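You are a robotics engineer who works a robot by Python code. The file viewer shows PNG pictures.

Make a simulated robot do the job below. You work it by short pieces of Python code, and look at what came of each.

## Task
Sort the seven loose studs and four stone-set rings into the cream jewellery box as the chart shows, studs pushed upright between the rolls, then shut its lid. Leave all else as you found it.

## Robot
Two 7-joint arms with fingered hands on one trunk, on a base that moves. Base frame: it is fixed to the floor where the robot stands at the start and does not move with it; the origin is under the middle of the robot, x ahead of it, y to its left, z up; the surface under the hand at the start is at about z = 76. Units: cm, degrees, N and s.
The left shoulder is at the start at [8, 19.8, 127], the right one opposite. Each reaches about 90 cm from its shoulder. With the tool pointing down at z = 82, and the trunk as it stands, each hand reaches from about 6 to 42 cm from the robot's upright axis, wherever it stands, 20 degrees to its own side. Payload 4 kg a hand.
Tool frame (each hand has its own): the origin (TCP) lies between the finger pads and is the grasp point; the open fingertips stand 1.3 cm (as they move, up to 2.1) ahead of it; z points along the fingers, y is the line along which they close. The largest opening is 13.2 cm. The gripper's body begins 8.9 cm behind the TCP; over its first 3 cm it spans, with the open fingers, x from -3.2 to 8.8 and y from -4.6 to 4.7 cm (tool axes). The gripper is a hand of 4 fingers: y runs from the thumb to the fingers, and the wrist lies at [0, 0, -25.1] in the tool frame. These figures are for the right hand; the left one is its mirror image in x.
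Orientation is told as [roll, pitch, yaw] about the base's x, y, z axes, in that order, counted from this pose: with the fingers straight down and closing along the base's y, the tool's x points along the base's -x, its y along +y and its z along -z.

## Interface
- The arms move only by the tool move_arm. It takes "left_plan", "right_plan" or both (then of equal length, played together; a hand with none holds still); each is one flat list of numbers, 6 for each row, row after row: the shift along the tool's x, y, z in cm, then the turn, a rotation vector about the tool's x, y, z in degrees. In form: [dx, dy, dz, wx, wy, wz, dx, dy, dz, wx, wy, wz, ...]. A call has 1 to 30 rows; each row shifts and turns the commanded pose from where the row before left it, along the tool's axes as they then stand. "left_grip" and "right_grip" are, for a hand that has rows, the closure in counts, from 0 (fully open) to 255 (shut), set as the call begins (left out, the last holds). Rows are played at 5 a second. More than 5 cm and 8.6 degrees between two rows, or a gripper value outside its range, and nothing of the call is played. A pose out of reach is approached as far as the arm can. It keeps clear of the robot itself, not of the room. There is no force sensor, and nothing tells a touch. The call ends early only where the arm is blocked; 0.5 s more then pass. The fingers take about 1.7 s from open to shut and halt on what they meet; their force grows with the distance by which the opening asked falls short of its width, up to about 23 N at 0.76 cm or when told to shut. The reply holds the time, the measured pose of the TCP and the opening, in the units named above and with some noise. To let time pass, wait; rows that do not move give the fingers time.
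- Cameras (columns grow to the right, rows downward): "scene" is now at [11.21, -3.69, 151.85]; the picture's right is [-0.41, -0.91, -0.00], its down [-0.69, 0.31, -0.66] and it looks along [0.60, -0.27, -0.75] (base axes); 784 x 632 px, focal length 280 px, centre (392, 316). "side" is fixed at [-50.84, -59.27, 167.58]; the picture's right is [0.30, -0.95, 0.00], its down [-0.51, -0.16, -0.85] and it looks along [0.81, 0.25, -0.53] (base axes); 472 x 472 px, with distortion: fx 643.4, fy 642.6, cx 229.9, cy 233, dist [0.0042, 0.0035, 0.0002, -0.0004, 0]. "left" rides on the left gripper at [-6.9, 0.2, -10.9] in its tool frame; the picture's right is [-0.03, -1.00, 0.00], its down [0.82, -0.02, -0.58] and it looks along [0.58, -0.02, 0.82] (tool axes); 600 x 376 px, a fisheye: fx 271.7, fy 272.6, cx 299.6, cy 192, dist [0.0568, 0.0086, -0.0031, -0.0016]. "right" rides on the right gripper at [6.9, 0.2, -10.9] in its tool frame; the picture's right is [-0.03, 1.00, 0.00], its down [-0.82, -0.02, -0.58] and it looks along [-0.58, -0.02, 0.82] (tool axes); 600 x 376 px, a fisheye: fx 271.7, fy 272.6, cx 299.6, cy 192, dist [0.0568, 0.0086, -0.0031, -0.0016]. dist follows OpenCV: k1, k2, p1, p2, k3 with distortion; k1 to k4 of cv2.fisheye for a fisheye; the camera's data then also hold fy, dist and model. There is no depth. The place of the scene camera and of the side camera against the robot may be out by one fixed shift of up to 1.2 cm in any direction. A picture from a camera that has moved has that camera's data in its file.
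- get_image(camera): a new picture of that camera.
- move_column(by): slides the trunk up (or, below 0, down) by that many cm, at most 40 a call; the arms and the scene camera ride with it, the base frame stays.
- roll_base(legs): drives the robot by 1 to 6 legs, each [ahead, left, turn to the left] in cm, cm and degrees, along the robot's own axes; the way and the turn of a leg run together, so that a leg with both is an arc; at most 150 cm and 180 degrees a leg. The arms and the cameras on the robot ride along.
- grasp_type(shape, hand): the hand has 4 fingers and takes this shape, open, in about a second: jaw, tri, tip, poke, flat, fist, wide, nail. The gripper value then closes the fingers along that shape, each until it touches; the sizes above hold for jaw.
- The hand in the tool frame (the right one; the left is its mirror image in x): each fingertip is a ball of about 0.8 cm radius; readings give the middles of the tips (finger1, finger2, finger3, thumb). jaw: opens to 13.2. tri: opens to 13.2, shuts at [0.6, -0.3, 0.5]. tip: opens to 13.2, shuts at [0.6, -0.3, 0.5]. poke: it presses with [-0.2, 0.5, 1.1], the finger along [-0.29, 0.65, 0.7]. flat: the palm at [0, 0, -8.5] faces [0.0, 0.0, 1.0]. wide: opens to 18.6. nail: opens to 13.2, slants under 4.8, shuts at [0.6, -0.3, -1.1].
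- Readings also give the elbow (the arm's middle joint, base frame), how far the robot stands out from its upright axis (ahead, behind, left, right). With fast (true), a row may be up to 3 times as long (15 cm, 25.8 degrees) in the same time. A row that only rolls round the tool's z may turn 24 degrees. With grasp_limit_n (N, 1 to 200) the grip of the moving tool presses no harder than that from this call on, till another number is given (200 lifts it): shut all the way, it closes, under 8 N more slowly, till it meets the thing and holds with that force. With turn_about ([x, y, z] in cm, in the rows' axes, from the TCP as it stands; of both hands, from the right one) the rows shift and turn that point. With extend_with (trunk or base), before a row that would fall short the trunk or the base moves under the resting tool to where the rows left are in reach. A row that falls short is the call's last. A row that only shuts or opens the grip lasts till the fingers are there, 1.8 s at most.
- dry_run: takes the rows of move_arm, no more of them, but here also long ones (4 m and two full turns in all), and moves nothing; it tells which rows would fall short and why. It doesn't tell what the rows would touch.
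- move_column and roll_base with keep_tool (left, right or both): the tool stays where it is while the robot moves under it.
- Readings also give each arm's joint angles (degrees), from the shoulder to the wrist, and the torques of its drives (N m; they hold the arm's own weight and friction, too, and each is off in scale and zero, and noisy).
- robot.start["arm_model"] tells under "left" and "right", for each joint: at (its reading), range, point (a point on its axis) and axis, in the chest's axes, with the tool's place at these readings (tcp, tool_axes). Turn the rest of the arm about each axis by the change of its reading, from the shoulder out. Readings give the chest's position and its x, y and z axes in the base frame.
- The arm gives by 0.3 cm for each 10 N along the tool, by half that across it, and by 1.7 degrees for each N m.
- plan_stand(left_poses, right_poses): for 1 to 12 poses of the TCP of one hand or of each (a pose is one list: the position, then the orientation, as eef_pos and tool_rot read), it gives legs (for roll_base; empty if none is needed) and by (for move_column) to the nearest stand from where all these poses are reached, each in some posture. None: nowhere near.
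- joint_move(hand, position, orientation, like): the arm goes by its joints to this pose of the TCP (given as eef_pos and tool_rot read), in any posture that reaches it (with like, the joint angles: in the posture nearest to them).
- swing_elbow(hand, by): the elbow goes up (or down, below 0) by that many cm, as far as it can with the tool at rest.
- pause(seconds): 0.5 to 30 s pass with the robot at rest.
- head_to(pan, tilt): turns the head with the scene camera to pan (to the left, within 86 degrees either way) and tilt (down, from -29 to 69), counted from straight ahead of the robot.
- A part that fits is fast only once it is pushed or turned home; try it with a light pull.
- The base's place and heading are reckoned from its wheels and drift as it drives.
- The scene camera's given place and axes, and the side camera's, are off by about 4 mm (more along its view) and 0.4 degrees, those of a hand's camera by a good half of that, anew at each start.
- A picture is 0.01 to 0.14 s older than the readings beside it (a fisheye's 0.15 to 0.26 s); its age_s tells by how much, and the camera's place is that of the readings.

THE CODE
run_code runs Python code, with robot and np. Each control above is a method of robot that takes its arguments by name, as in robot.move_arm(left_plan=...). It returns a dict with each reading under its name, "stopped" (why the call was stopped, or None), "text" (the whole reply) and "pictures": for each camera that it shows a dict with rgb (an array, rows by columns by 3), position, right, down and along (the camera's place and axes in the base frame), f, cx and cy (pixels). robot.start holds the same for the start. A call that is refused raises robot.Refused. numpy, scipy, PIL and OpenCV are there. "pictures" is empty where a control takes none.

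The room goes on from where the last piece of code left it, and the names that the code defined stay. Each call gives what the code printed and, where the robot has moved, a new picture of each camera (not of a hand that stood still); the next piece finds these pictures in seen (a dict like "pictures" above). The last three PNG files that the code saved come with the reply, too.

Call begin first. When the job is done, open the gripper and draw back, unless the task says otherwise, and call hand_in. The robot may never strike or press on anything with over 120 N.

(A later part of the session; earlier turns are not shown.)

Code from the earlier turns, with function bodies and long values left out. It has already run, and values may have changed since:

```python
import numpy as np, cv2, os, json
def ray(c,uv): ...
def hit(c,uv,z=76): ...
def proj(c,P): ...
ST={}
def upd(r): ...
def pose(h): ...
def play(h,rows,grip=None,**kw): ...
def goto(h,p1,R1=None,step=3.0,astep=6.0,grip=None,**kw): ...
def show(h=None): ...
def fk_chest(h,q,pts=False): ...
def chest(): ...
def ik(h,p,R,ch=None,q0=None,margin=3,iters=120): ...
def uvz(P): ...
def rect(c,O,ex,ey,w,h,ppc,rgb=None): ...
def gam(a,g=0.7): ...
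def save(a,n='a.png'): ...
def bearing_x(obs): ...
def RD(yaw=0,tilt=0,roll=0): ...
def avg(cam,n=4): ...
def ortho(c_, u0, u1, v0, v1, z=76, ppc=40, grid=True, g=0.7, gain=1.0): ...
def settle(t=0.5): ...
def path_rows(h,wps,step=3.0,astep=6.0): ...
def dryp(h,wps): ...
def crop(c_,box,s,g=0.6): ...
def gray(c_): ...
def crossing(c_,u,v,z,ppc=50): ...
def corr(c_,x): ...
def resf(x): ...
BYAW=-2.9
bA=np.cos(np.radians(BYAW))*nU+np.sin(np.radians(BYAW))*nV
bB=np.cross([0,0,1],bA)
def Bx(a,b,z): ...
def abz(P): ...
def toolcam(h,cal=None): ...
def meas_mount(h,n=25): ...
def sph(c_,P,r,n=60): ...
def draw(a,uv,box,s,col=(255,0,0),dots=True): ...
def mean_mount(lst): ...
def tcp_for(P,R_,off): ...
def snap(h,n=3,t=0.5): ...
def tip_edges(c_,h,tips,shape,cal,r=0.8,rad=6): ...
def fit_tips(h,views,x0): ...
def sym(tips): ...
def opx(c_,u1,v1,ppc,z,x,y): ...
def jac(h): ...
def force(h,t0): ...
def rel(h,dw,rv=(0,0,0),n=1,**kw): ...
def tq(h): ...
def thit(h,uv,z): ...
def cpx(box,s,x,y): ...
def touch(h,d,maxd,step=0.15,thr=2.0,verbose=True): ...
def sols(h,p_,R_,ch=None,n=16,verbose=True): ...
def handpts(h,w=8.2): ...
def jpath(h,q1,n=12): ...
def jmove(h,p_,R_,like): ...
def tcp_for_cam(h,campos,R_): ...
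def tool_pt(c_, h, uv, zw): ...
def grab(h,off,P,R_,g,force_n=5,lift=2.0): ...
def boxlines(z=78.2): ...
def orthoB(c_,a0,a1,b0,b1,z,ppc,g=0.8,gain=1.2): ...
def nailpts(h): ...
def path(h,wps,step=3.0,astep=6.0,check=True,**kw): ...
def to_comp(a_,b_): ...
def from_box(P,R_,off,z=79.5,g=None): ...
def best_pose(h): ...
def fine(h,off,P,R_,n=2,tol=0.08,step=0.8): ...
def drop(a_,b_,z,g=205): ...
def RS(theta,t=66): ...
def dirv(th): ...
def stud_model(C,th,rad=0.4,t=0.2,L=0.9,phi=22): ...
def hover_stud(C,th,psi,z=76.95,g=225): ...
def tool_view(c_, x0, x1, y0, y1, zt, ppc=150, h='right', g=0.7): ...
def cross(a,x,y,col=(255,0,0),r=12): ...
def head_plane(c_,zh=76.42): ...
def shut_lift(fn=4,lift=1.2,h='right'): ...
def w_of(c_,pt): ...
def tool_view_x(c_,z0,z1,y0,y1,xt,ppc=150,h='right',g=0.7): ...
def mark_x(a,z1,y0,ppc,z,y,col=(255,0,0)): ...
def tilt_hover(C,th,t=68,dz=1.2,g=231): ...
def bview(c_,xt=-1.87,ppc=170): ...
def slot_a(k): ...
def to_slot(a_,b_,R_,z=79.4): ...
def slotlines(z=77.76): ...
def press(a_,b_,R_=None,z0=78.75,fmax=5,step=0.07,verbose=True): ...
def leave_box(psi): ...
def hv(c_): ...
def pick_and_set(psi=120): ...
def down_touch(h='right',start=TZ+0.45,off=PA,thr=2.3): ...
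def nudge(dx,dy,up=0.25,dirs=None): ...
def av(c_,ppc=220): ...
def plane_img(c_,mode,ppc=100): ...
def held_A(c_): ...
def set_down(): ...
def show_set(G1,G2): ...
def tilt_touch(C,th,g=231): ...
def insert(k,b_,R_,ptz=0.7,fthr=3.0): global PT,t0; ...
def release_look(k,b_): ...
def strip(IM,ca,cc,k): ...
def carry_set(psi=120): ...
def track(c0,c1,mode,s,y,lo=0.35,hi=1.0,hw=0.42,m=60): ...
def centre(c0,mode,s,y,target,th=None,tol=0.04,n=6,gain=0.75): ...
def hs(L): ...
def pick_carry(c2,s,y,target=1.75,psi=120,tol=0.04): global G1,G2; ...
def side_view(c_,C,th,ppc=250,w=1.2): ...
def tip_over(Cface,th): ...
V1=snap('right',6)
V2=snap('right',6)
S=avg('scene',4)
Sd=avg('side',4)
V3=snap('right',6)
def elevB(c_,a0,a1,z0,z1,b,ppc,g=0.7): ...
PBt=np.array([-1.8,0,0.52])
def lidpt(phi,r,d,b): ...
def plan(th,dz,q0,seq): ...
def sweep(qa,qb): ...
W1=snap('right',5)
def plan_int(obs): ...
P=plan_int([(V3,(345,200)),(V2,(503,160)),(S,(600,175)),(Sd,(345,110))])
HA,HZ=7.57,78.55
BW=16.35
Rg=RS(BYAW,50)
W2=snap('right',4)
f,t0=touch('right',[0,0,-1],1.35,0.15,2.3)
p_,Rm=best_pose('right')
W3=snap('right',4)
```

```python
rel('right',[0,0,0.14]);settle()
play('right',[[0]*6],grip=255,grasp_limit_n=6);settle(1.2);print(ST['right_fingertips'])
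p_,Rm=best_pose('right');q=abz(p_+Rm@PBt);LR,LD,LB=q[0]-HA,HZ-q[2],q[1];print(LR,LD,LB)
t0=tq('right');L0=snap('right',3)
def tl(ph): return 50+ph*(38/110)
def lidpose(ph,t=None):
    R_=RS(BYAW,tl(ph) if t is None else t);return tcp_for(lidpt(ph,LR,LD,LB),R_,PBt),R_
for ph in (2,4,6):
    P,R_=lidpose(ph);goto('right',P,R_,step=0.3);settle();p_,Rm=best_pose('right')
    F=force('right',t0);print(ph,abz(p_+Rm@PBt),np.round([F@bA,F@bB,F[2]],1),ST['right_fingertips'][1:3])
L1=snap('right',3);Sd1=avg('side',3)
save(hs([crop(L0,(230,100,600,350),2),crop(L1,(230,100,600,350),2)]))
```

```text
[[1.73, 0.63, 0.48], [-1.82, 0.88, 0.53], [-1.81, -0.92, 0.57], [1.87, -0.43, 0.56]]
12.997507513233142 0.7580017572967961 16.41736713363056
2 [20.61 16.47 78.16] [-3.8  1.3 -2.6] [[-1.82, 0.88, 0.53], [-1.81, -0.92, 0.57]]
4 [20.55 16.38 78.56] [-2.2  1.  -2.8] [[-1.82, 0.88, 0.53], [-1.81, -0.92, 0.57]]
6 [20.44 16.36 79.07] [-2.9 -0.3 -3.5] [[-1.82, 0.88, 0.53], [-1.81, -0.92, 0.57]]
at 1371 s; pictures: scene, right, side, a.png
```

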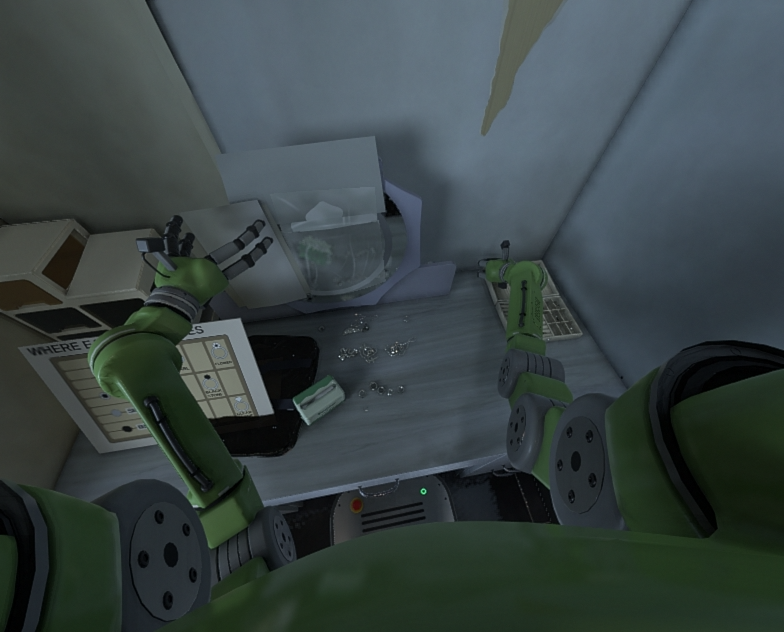

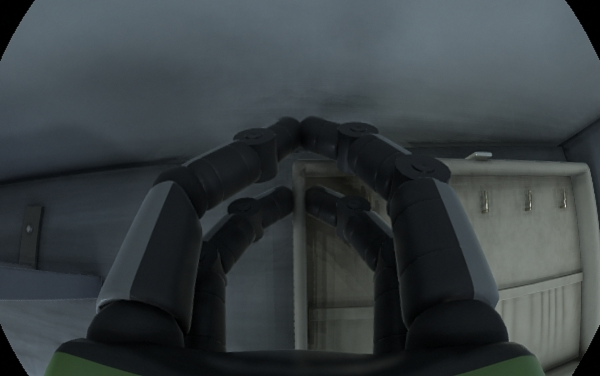

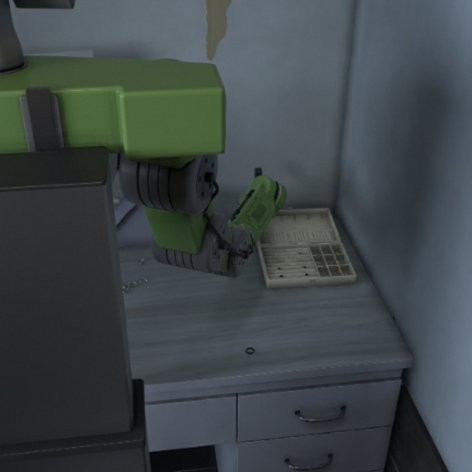

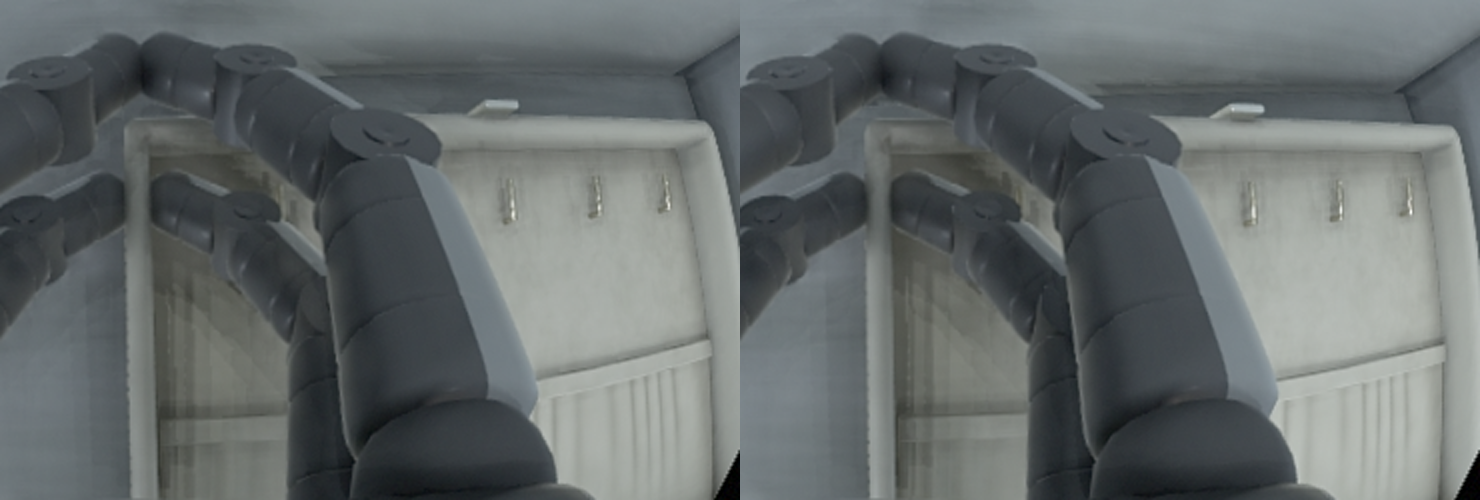

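```python
P,R_=lidpose(4);goto('right',P,R_,step=0.3);settle();La=snap('right',3);Sa=avg('side',4)
play('right',[[0]*6],grip=228);settle(1.5);Lb=snap('right',3);Sb=avg('side',4);print(ST['right_fingertips'])
save(np.vstack([hs([crop(La,(230,100,600,350),2),crop(Lb,(230,100,600,350),2)]),hs([crop(Sa,(260,195,360,245),7.4),crop(Sb,(260,195,360,245),7.4)])]))
```

```text
[[1.86, 1.5, 0.52], [-1.84, 1.44, 0.5], [-1.77, -1.52, 0.47], [1.88, -1.51, 0.54]]
at 1376 s; pictures: scene, right, side, a.png
```

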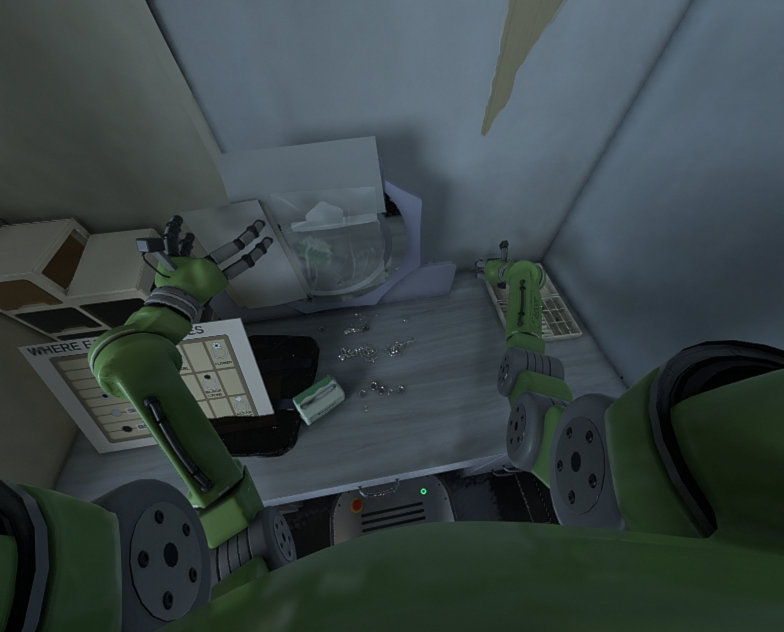

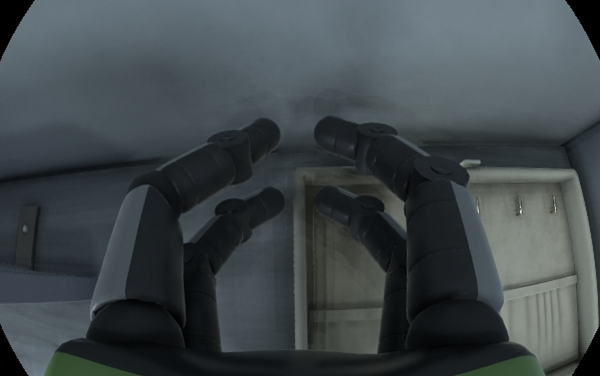

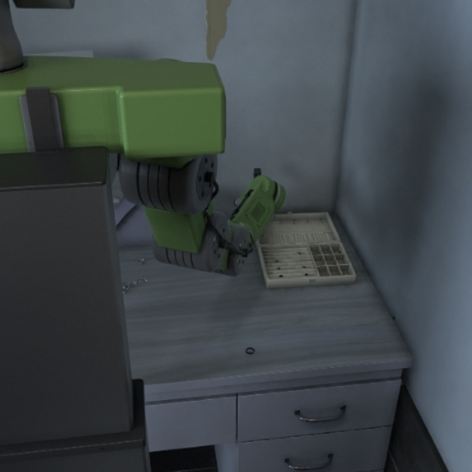

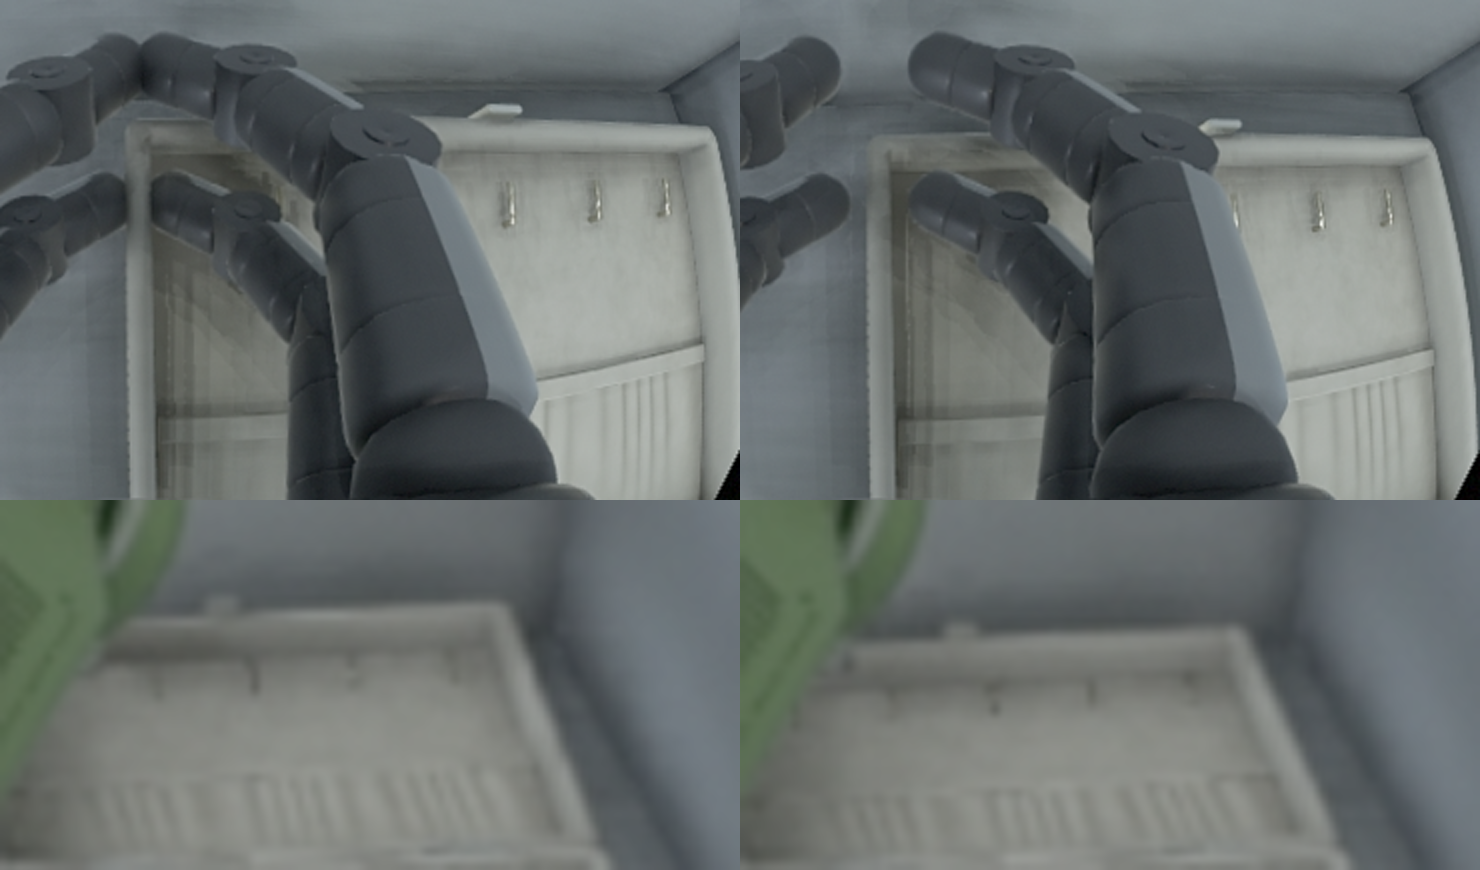

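```python
Rg=RS(BYAW,50)
print(abz(fine('right',PBt,Bx(20.5,16.38,77.88),Rg,step=0.3)))
play('right',[[0]*6],grip=255,grasp_limit_n=7);settle(1.2);print(ST['right_fingertips'])
p_,Rm=best_pose('right');q=abz(p_+Rm@PBt);LR,LD,LB=q[0]-HA,HZ-q[2],q[1];print(LR,LD,LB)
wp=[lidpose(ph) for ph in np.arange(2.5,112.6,2.5)]
print(dryp('right',wp[3::4]))
IL=[snap('right',2)]
for p0_,p1_ in ((0,30),(30,60)):
    path('right',[lidpose(ph) for ph in np.arange(p0_+2.5,p1_+0.1,2.5)],step=1,astep=3);settle();IL.append(snap('right',2))
    p_,Rm=best_pose('right');print(p1_,abz(p_+Rm@PBt),abz(lidpt(p1_,LR,LD,LB)),ST['right_fingertips'][1:3])
show('right');save(hs([crop(c_,(200,100,450,376),2.2) for c_ in IL]))
```

```text
[20.49 16.4  77.89]
[[1.81, 0.62, 0.41], [-1.76, 0.87, 0.42], [-1.79, -0.95, 0.48], [1.79, -0.65, 0.37]]
12.947225873919159 0.688973192311451 16.419306272448292
every row is in reach
30 [18.98 16.42 84.5 ] [19.13 16.42 84.43] [[-1.8, 0.92, 0.54], [-1.79, -0.95, 0.48]]
60 [14.64 16.54 89.36] [14.64 16.42 89.42] [[-1.8, 0.92, 0.54], [-1.79, -0.95, 0.48]]
right [87.45, -23.74, 91.25] [0.1, 70.7, -157.7] w 0.12 q [33.5, 0.2, 27.1, 75.9, 57.6, -51.8, 58.0] elb [35.19, -28.01, 96.29]
at 1389 s; pictures: scene, right, left, side, a.png
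```

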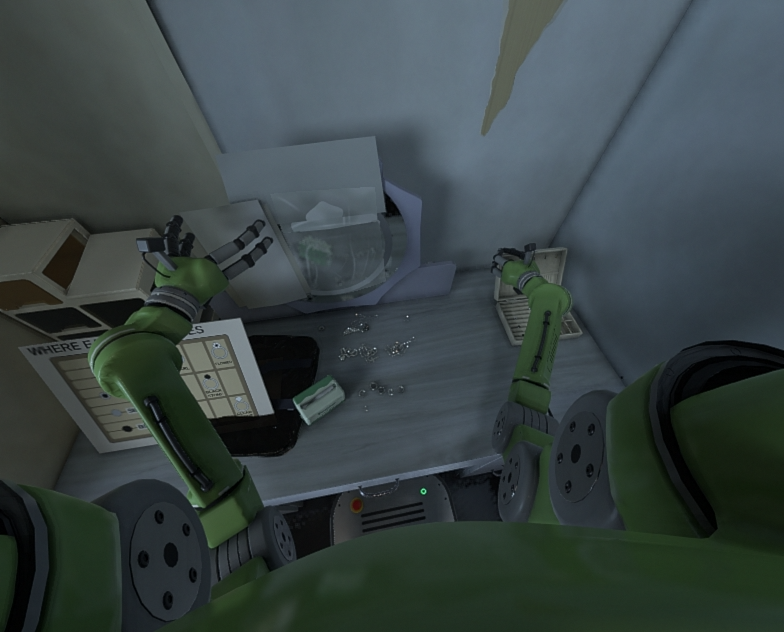

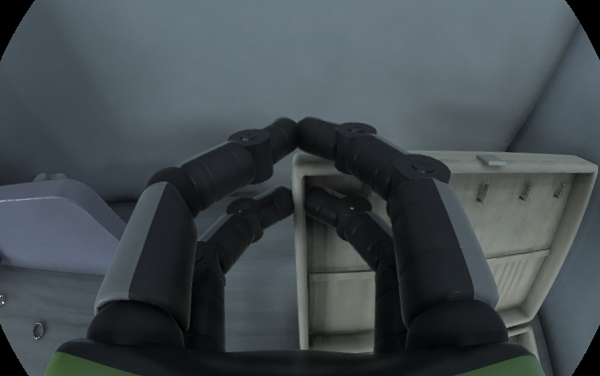

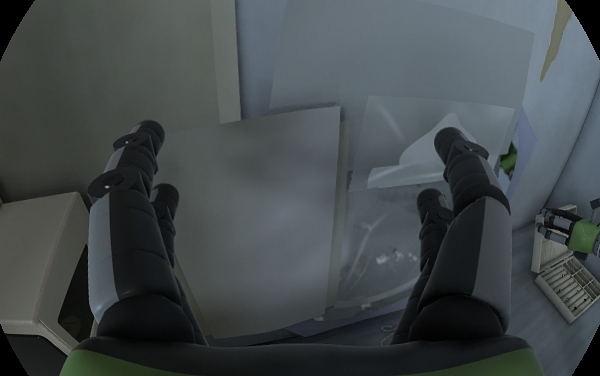

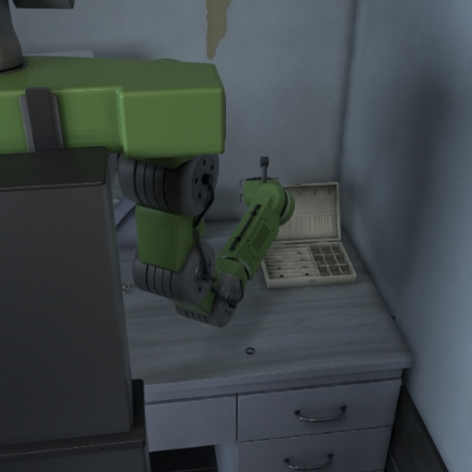

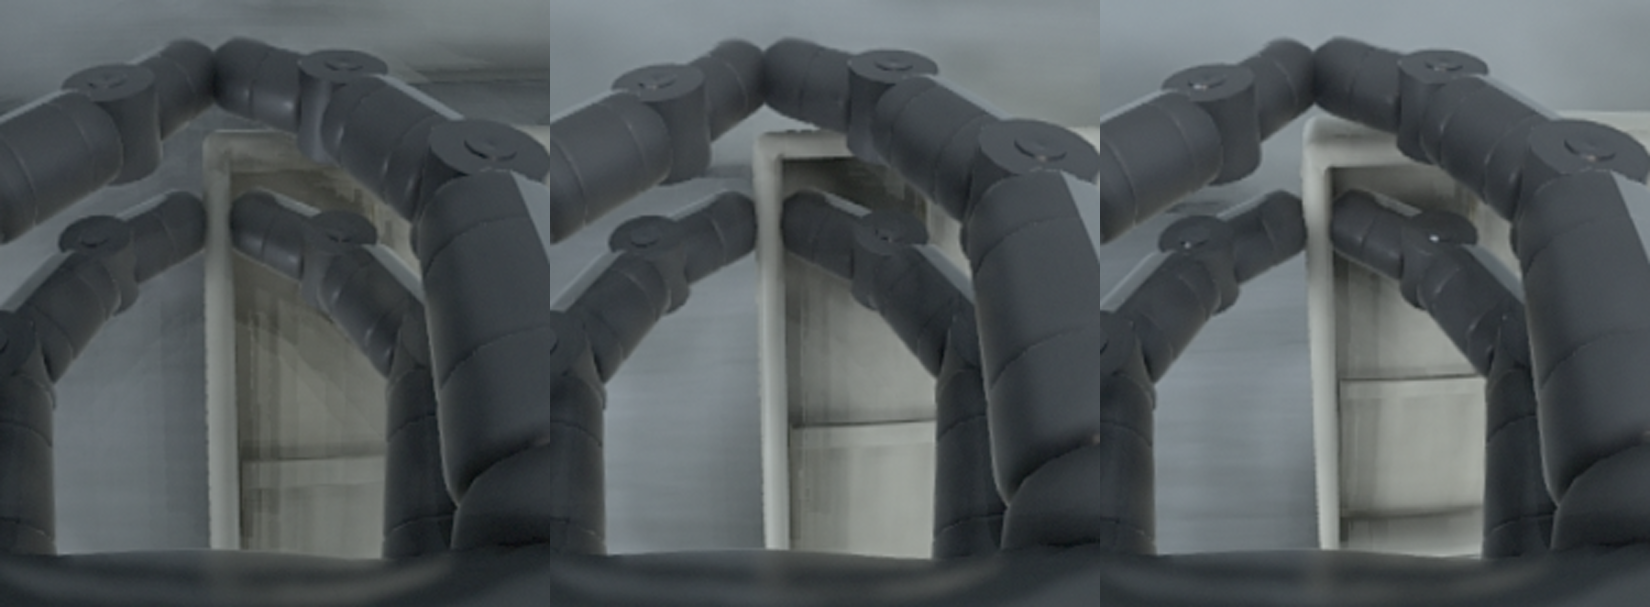

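```python
def tl(ph): return np.interp(ph,[0,60,90,111],[50,70.7,83,92])
IL=[]
for p0_,p1_ in ((60,90),(90,111)):
    path('right',[lidpose(ph) for ph in np.arange(p0_+3,p1_+0.1,3)],step=1,astep=3);settle();IL.append(snap('right',3))
    p_,Rm=best_pose('right');print(p1_,abz(p_+Rm@PBt),abz(lidpt(p1_,LR,LD,LB)),ST['right_fingertips'][1:3])
show('right');save(hs([crop(c_,(200,80,600,376),2.2) for c_ in IL]))
```

```text
90 [ 8.25 16.28 91.6 ] [ 8.26 16.42 91.5 ] [[-1.8, 0.92, 0.54], [-1.79, -0.95, 0.48]]
111 [ 3.6  16.39 90.86] [ 3.57 16.42 90.88] [[-1.8, 0.92, 0.54], [-1.78, -0.81, 0.37]]
right [76.59, -28.33, 92.7] [173.1, 88.1, 15.1] w 0.12 q [46.0, -13.5, 15.8, 91.8, 101.8, -50.6, 16.9] elb [24.75, -26.53, 93.09]
at 1395 s; pictures: scene, right, left, side, a.png
```

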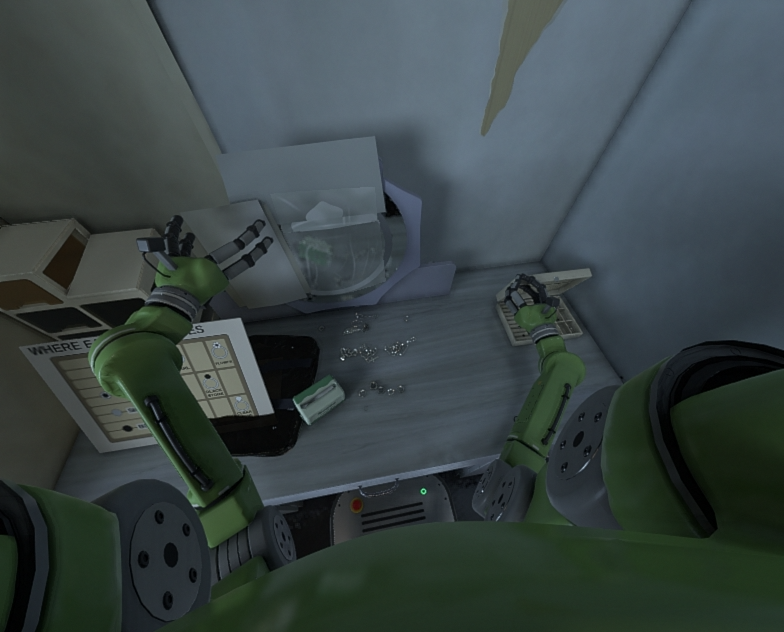

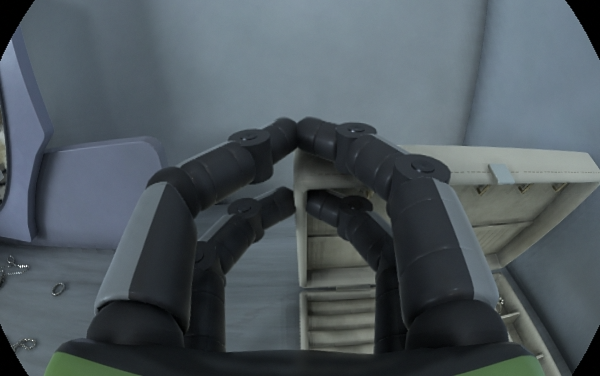

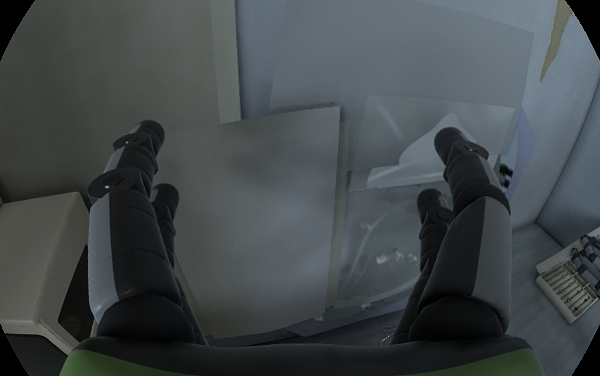

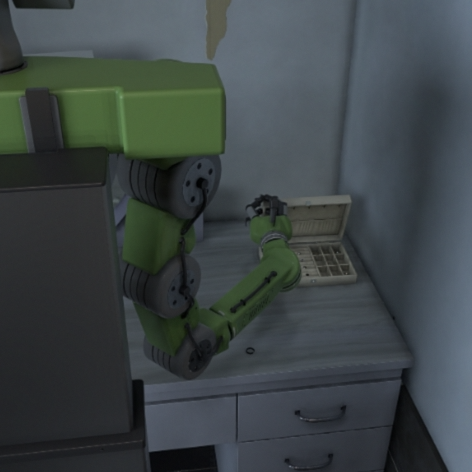

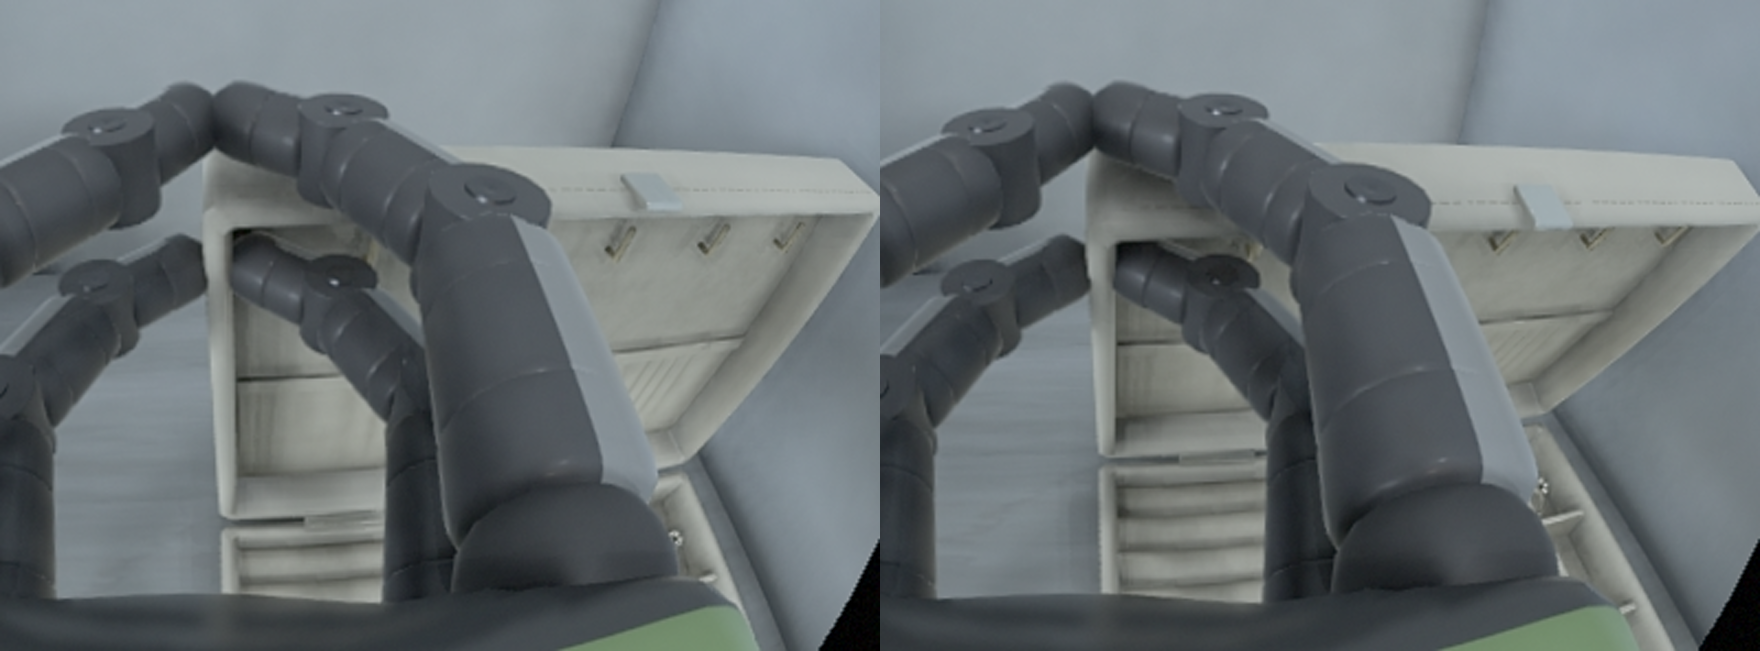

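```python
def lid_angle(c_,uv,b,d=0):
    dd=ray(c_,uv)[0];o=np.array(c_['position']);s=(Bx(0,b,0)-o)@bB/(dd@bB);q=abz(o+s*dd)
    x,z=q[0]-HA,q[2]-HZ;rr=np.hypot(x,z);return np.degrees(np.arctan2(z,x)+np.arcsin(d/rr)),rr
def lid_overlay(c_,ph,box=(200,60,600,376),s=2.2):
    a=crop(c_,box,s).copy()
    for (r0,d0,b0),(r1,d1,b1) in [((15.1,0,16.65),(15.1,0,-4.85)),((15.1,2.55,16.65),(15.1,2.55,-4.85)),((0.3,0,16.65),(15.1,0,16.65)),((0.3,0,-4.85),(15.1,0,-4.85))]:
        for t in np.linspace(0,1,25):
            uv=proj(c_,lidpt(ph,r0+t*(r1-r0),d0+t*(d1-d0),b0+t*(b1-b0)));cv2.circle(a,(int((uv[0]-box[0]+.5)*s),int((uv[1]-box[1]+.5)*s)),1,(255,0,0),-1)
    return a
M0=snap('right',3)
play('right',[[0]*6],grip=232);settle(1.5);M1=snap('right',3);print(ST['right_fingertips'])
P,R_=lidpose(113.3,92);goto('right',P,R_,step=0.25);settle(1.5);M2=snap('right',3);p_,Rm=best_pose('right');print(abz(p_+Rm@PBt))
save(np.vstack([hs([lid_overlay(M0,111),lid_overlay(M1,111)]),hs([lid_overlay(M2,111),lid_overlay(M2,113.5)])]))
```

```text
[[1.75, 1.48, 0.53], [-1.75, 1.41, 0.57], [-1.79, -1.4, 0.52], [1.86, -1.37, 0.47]]
[ 3.02 16.42 90.69]
at 1402 s; pictures: scene, right, left, side, a.png
```

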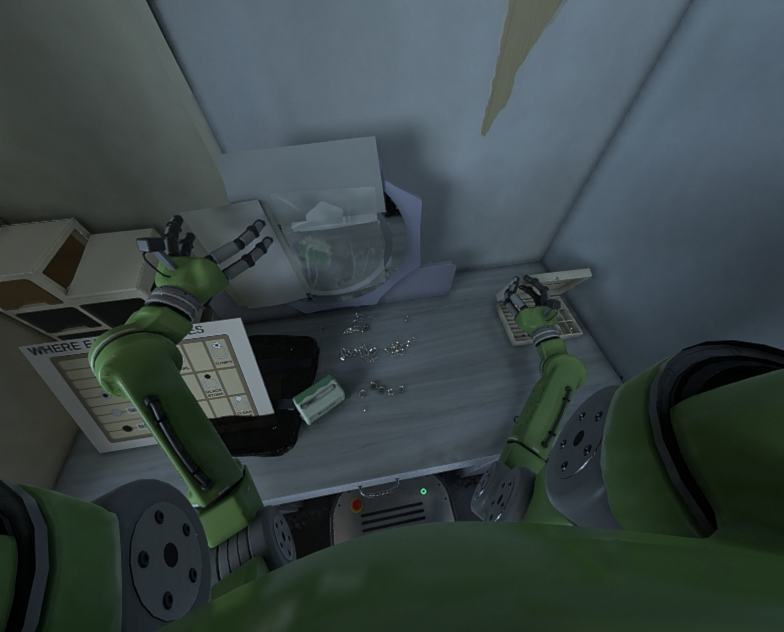

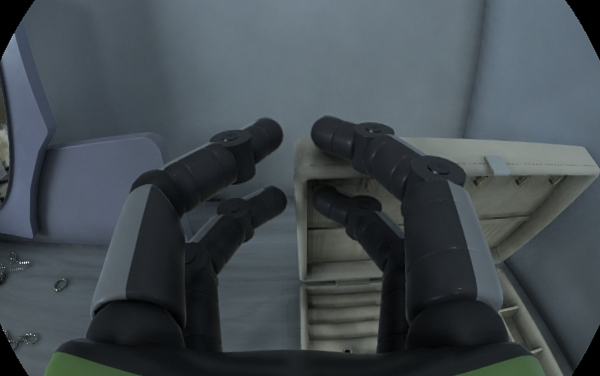

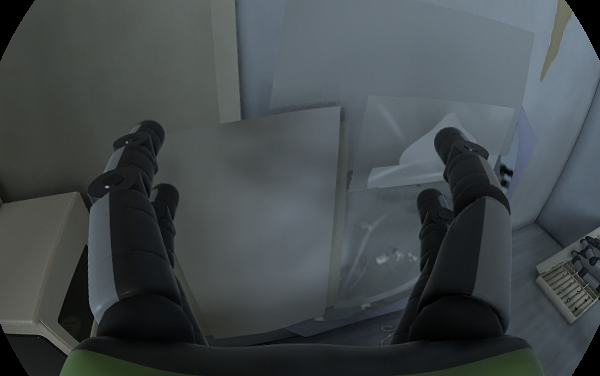

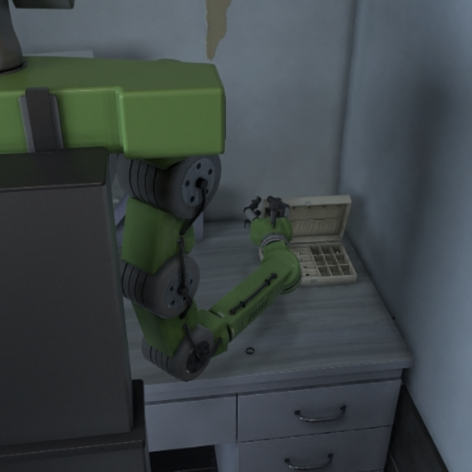

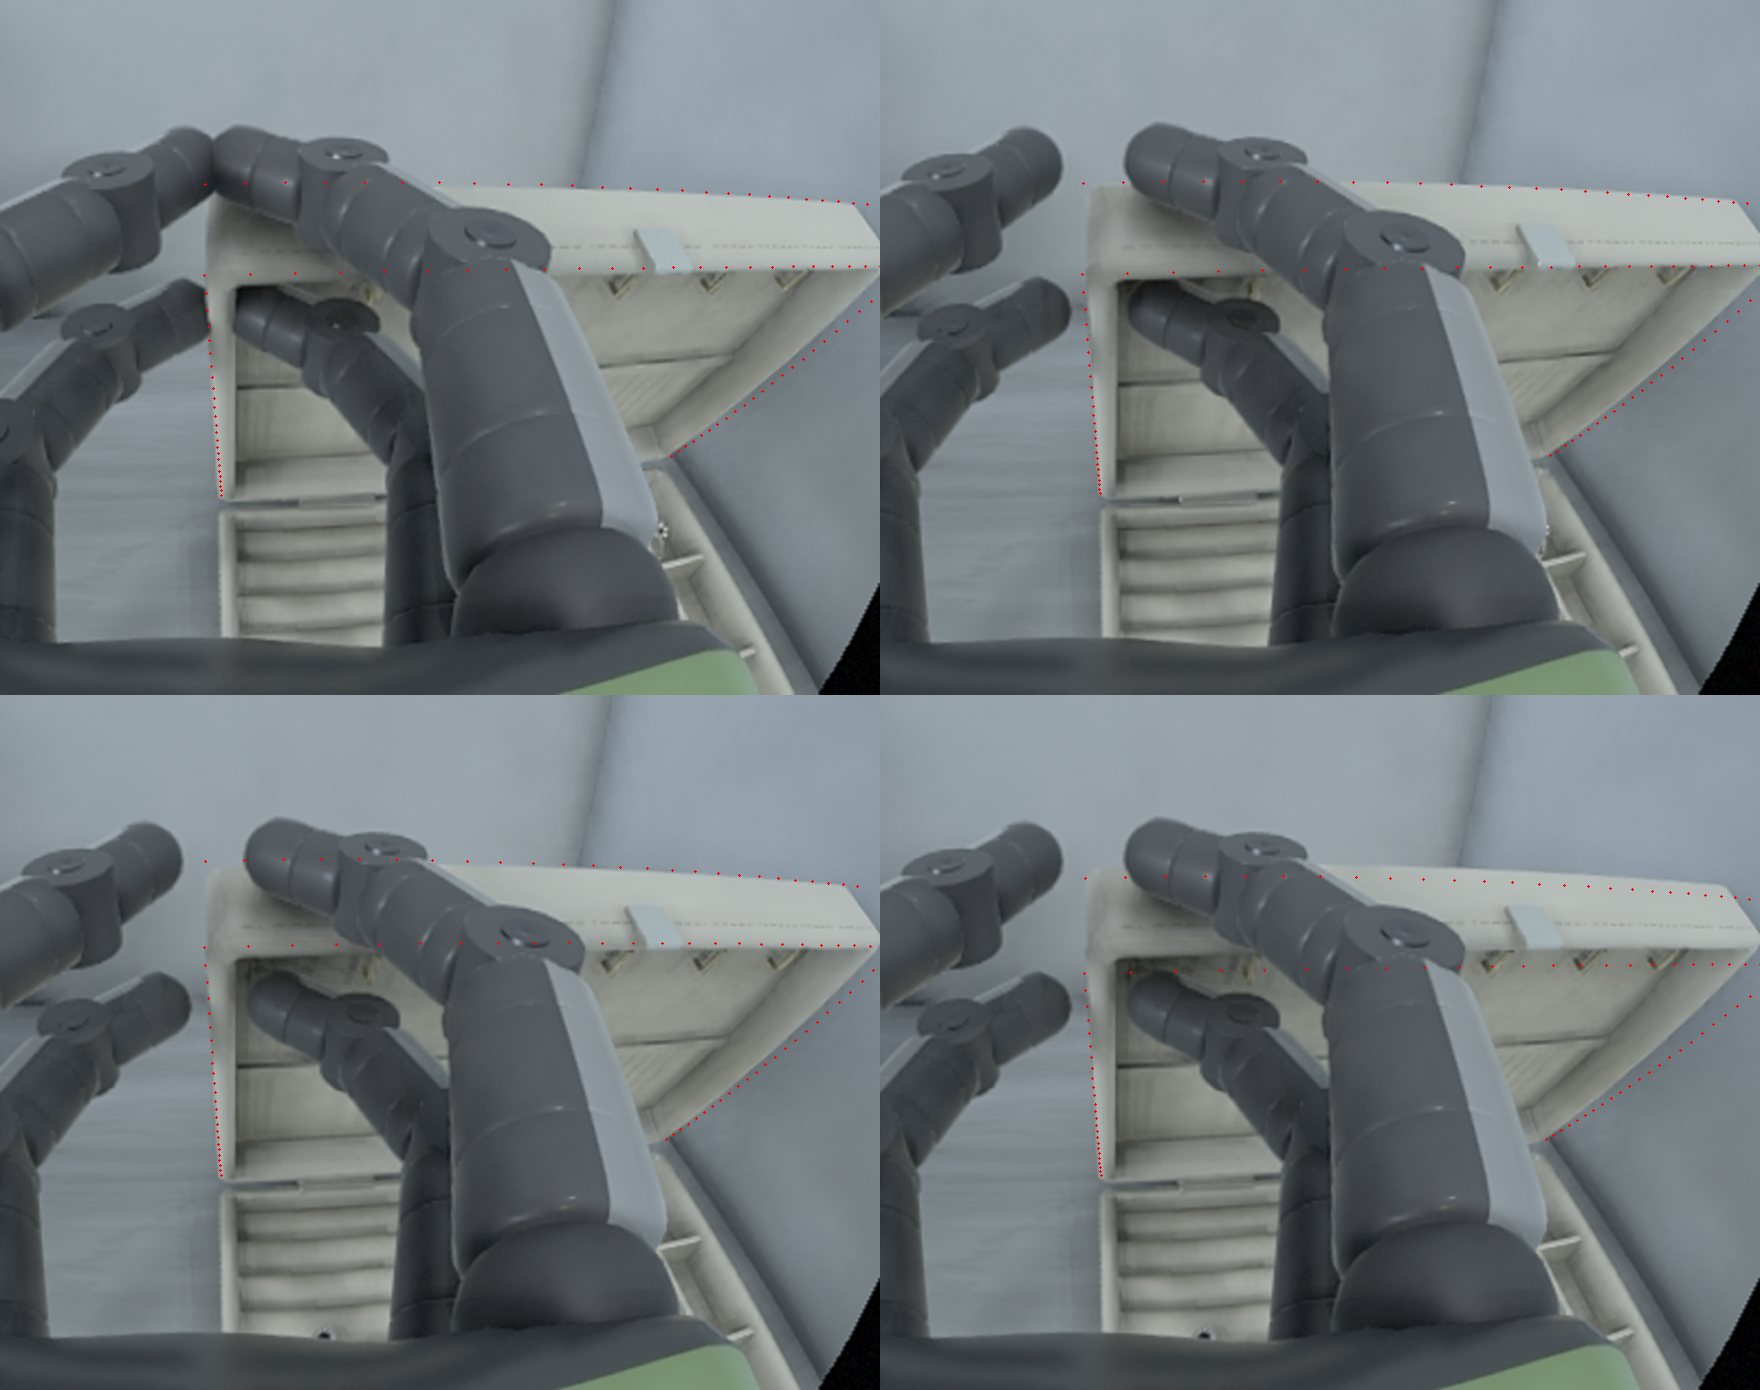

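```python
settle(10);M3=snap('right',3)
a=crop(M2,(440,130,600,200),5);b=crop(M3,(440,130,600,200),5)
g2=cv2.cvtColor(M2['rgb'][140:190,470:590],cv2.COLOR_RGB2GRAY).astype(np.float32);g3=cv2.cvtColor(M3['rgb'][140:190,470:590],cv2.COLOR_RGB2GRAY).astype(np.float32)
print(cv2.phaseCorrelate(g2,g3,cv2.createHanningWindow((120,50),cv2.CV_32F)))
save(hs([a,b]))
```

```text
((-0.12308998220564149, 0.04251986916650097), 1.0044893706639608)
at 1413 s; pictures: scene, side, a.png
```

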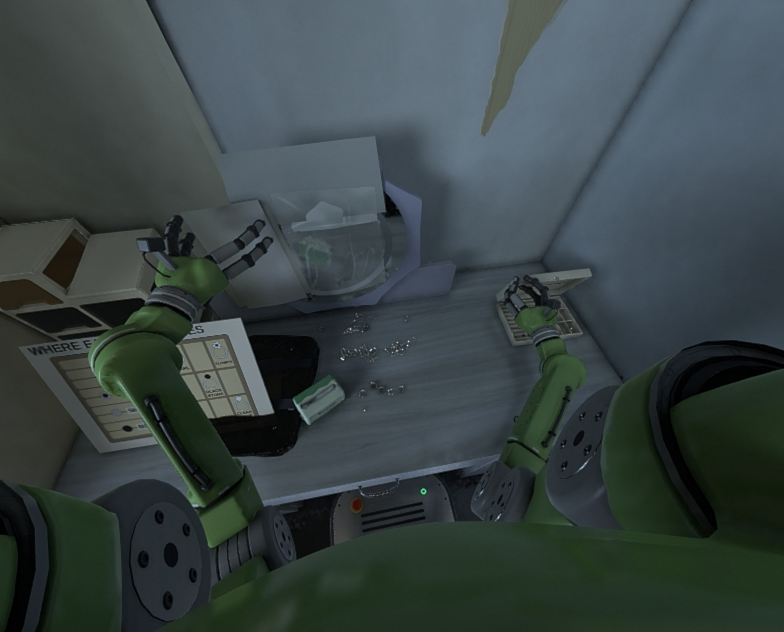

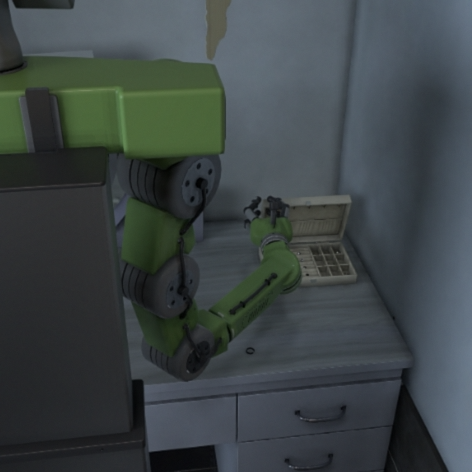

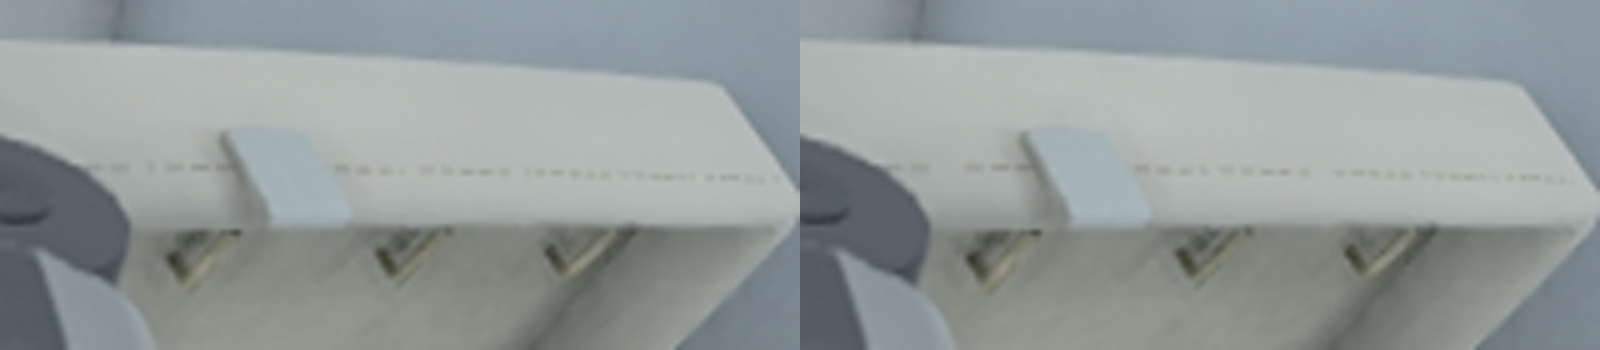

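```python
def RF(t):
    z=np.sin(np.radians(t))*bA-np.cos(np.radians(t))*np.array([0,0,1.]);x=np.array(bB,float);return np.c_[x,np.cross(z,x),z]
print(RF(10).round(2),RF(10)[:,1]@bA)
p0,Ra=pose('right');dd=lidpt(111,0,-1,0)-lidpt(111,0,0,0)
wp1=[(p0+4*dd,Ra),(p0+4*dd+[0,0,3]-1.5*bA,RS(BYAW,85))]
wp2=[(Bx(-3,14,98),RS(BYAW,55)),(Bx(-1,13,99),RS(BYAW+45,25)),(lidpt(111,19.5,1.27,12),RF(8))]
CB=12.0
def cagepose(ph,g_y=2.5,slack=0.3,r=14.6,t=None):
    t=np.interp(ph,[111,172],[8,62]) if t is None else t;R_=RF(t);sg=-np.sign(R_[:,1]@(lidpt(ph,0,1,0)-lidpt(ph,0,0,0)))
    return tcp_for(lidpt(ph,r,-0.8-slack,CB),R_,[0,sg*g_y,0.52]),R_
wp3=[cagepose(ph) for ph in (111,130,150,172)]
print(dryp('right',wp1+wp2+wp3))
q=np.array(ST['right_joint angles']);cp,cR=chest()
for P,R_ in wp1+wp2+wp3:
    q,e=ik('right',P,R_,None,q,margin=4,iters=200);J=fk_chest('right',q,True)[2]
    print(abz(P).round(1),q.round(0),round(e,2),'elb',uvz(cp+cR@J[3]).round(0),'wr',uvz(cp+cR@J[5]).round(0))
```

```text
[[-0.38  0.91  0.16]
 [ 0.93  0.37  0.07]
 [ 0.    0.17 -0.98]] 0.9848077530122081
every row is in reach
[-1.3 16.4 91.1] [ 52. -18.  14.  94. 107. -58.  15.] 0.0 elb [  9. -32.  93.] wr [ 28. -56.  90.]
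[-2.8 16.4 94.1] [ 55. -23.  22. 102.  93. -63.  35.] 0.0 elb [  9. -31.  94.] wr [ 27. -56.  96.]
[-3. 14. 98.] [  51.  -18.   44.  101.   70. -103.   85.] 0.0 elb [ 14. -38.  97.] wr [ 31. -59. 112.]
[-1. 13. 99.] [  44.   12.   62.   47.   99. -160.   88.] 0.0 elb [ 26. -49. 109.] wr [ 45. -68. 122.]
[ 1.8 12.  97.2] [  34.   20.   50.   53.   74. -159.   41.] 0.0 elb [ 30. -47. 108.] wr [ 52. -62. 122.]
[ 3.7 12.  92.6] [  33.   26.   33.   61.   64. -148.   32.] 0.01 elb [ 31. -47. 106.] wr [ 54. -62. 118.]
[-0.6 12.  90.5] [  40.    7.   32.   86.   64. -132.   17.] 0.01 elb [ 23. -44.  99.] wr [ 43. -62. 113.]
[-4.1 12.  87. ] [  50.   -6.   21.  102.   63. -105.   -8.] 0.01 elb [ 15. -39.  94.] wr [ 33. -61. 105.]
[-6.3 12.  81.9] [ 61. -11.   8. 101.  77. -79. -44.] 0.0 elb [ 11. -34.  93.] wr [ 26. -61.  94.]
at 1413 s; pictures: scene, side
```

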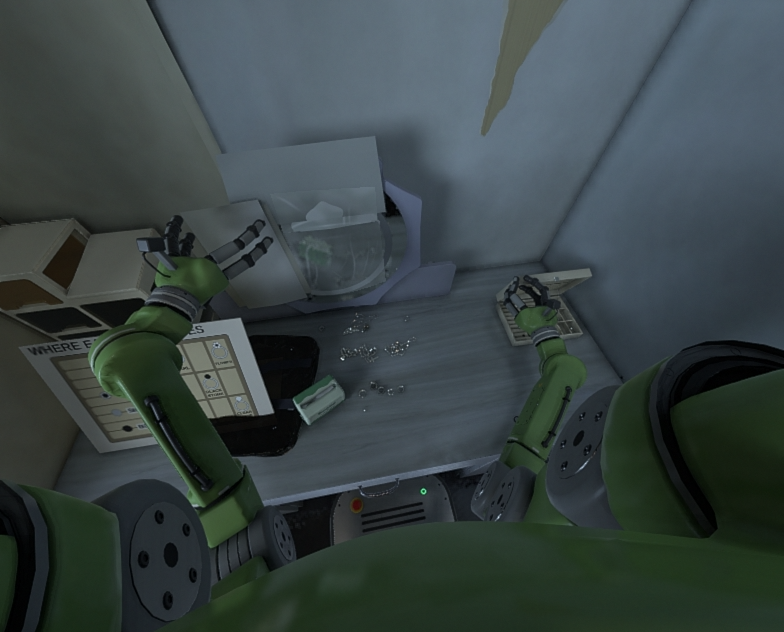

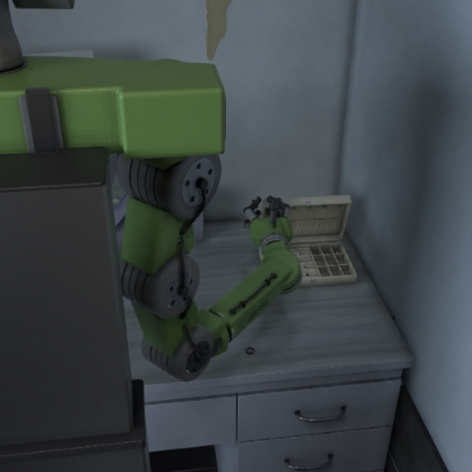

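```python
path('right',wp1,step=1.0,astep=4);settle(0.5);N0=snap('right',3)
wp2=[(Bx(-3,14,97.5),RS(BYAW,55)),(Bx(-2,13,98.5),RF(38)),(lidpt(111,19,1.27,12),RF(22))]
print(dryp('right',wp2))
path('right',wp2,step=1.5,astep=6,grip=140);settle(1);N1=snap('right',3);show('right');print(ST['right_fingertips'])
save(hs([lid_overlay(N0,111,(150,60,600,376),2),lid_overlay(N1,111,(100,0,500,376),2)]))
```

```text
every row is in reach
right [77.2, -32.68, 96.72] [21.8, 0.1, -67.9] w 5.87 q [37.2, 12.6, 43.6, 74.4, 72.0, -146.2, 31.1] elb [43.55, -30.65, 103.12]
[[1.84, 3.66, 0.57], [-1.86, 3.78, 0.59], [-1.85, -3.83, 0.49], [1.83, -3.84, 0.49]]
at 1423 s; pictures: scene, right, left, side, a.png
```

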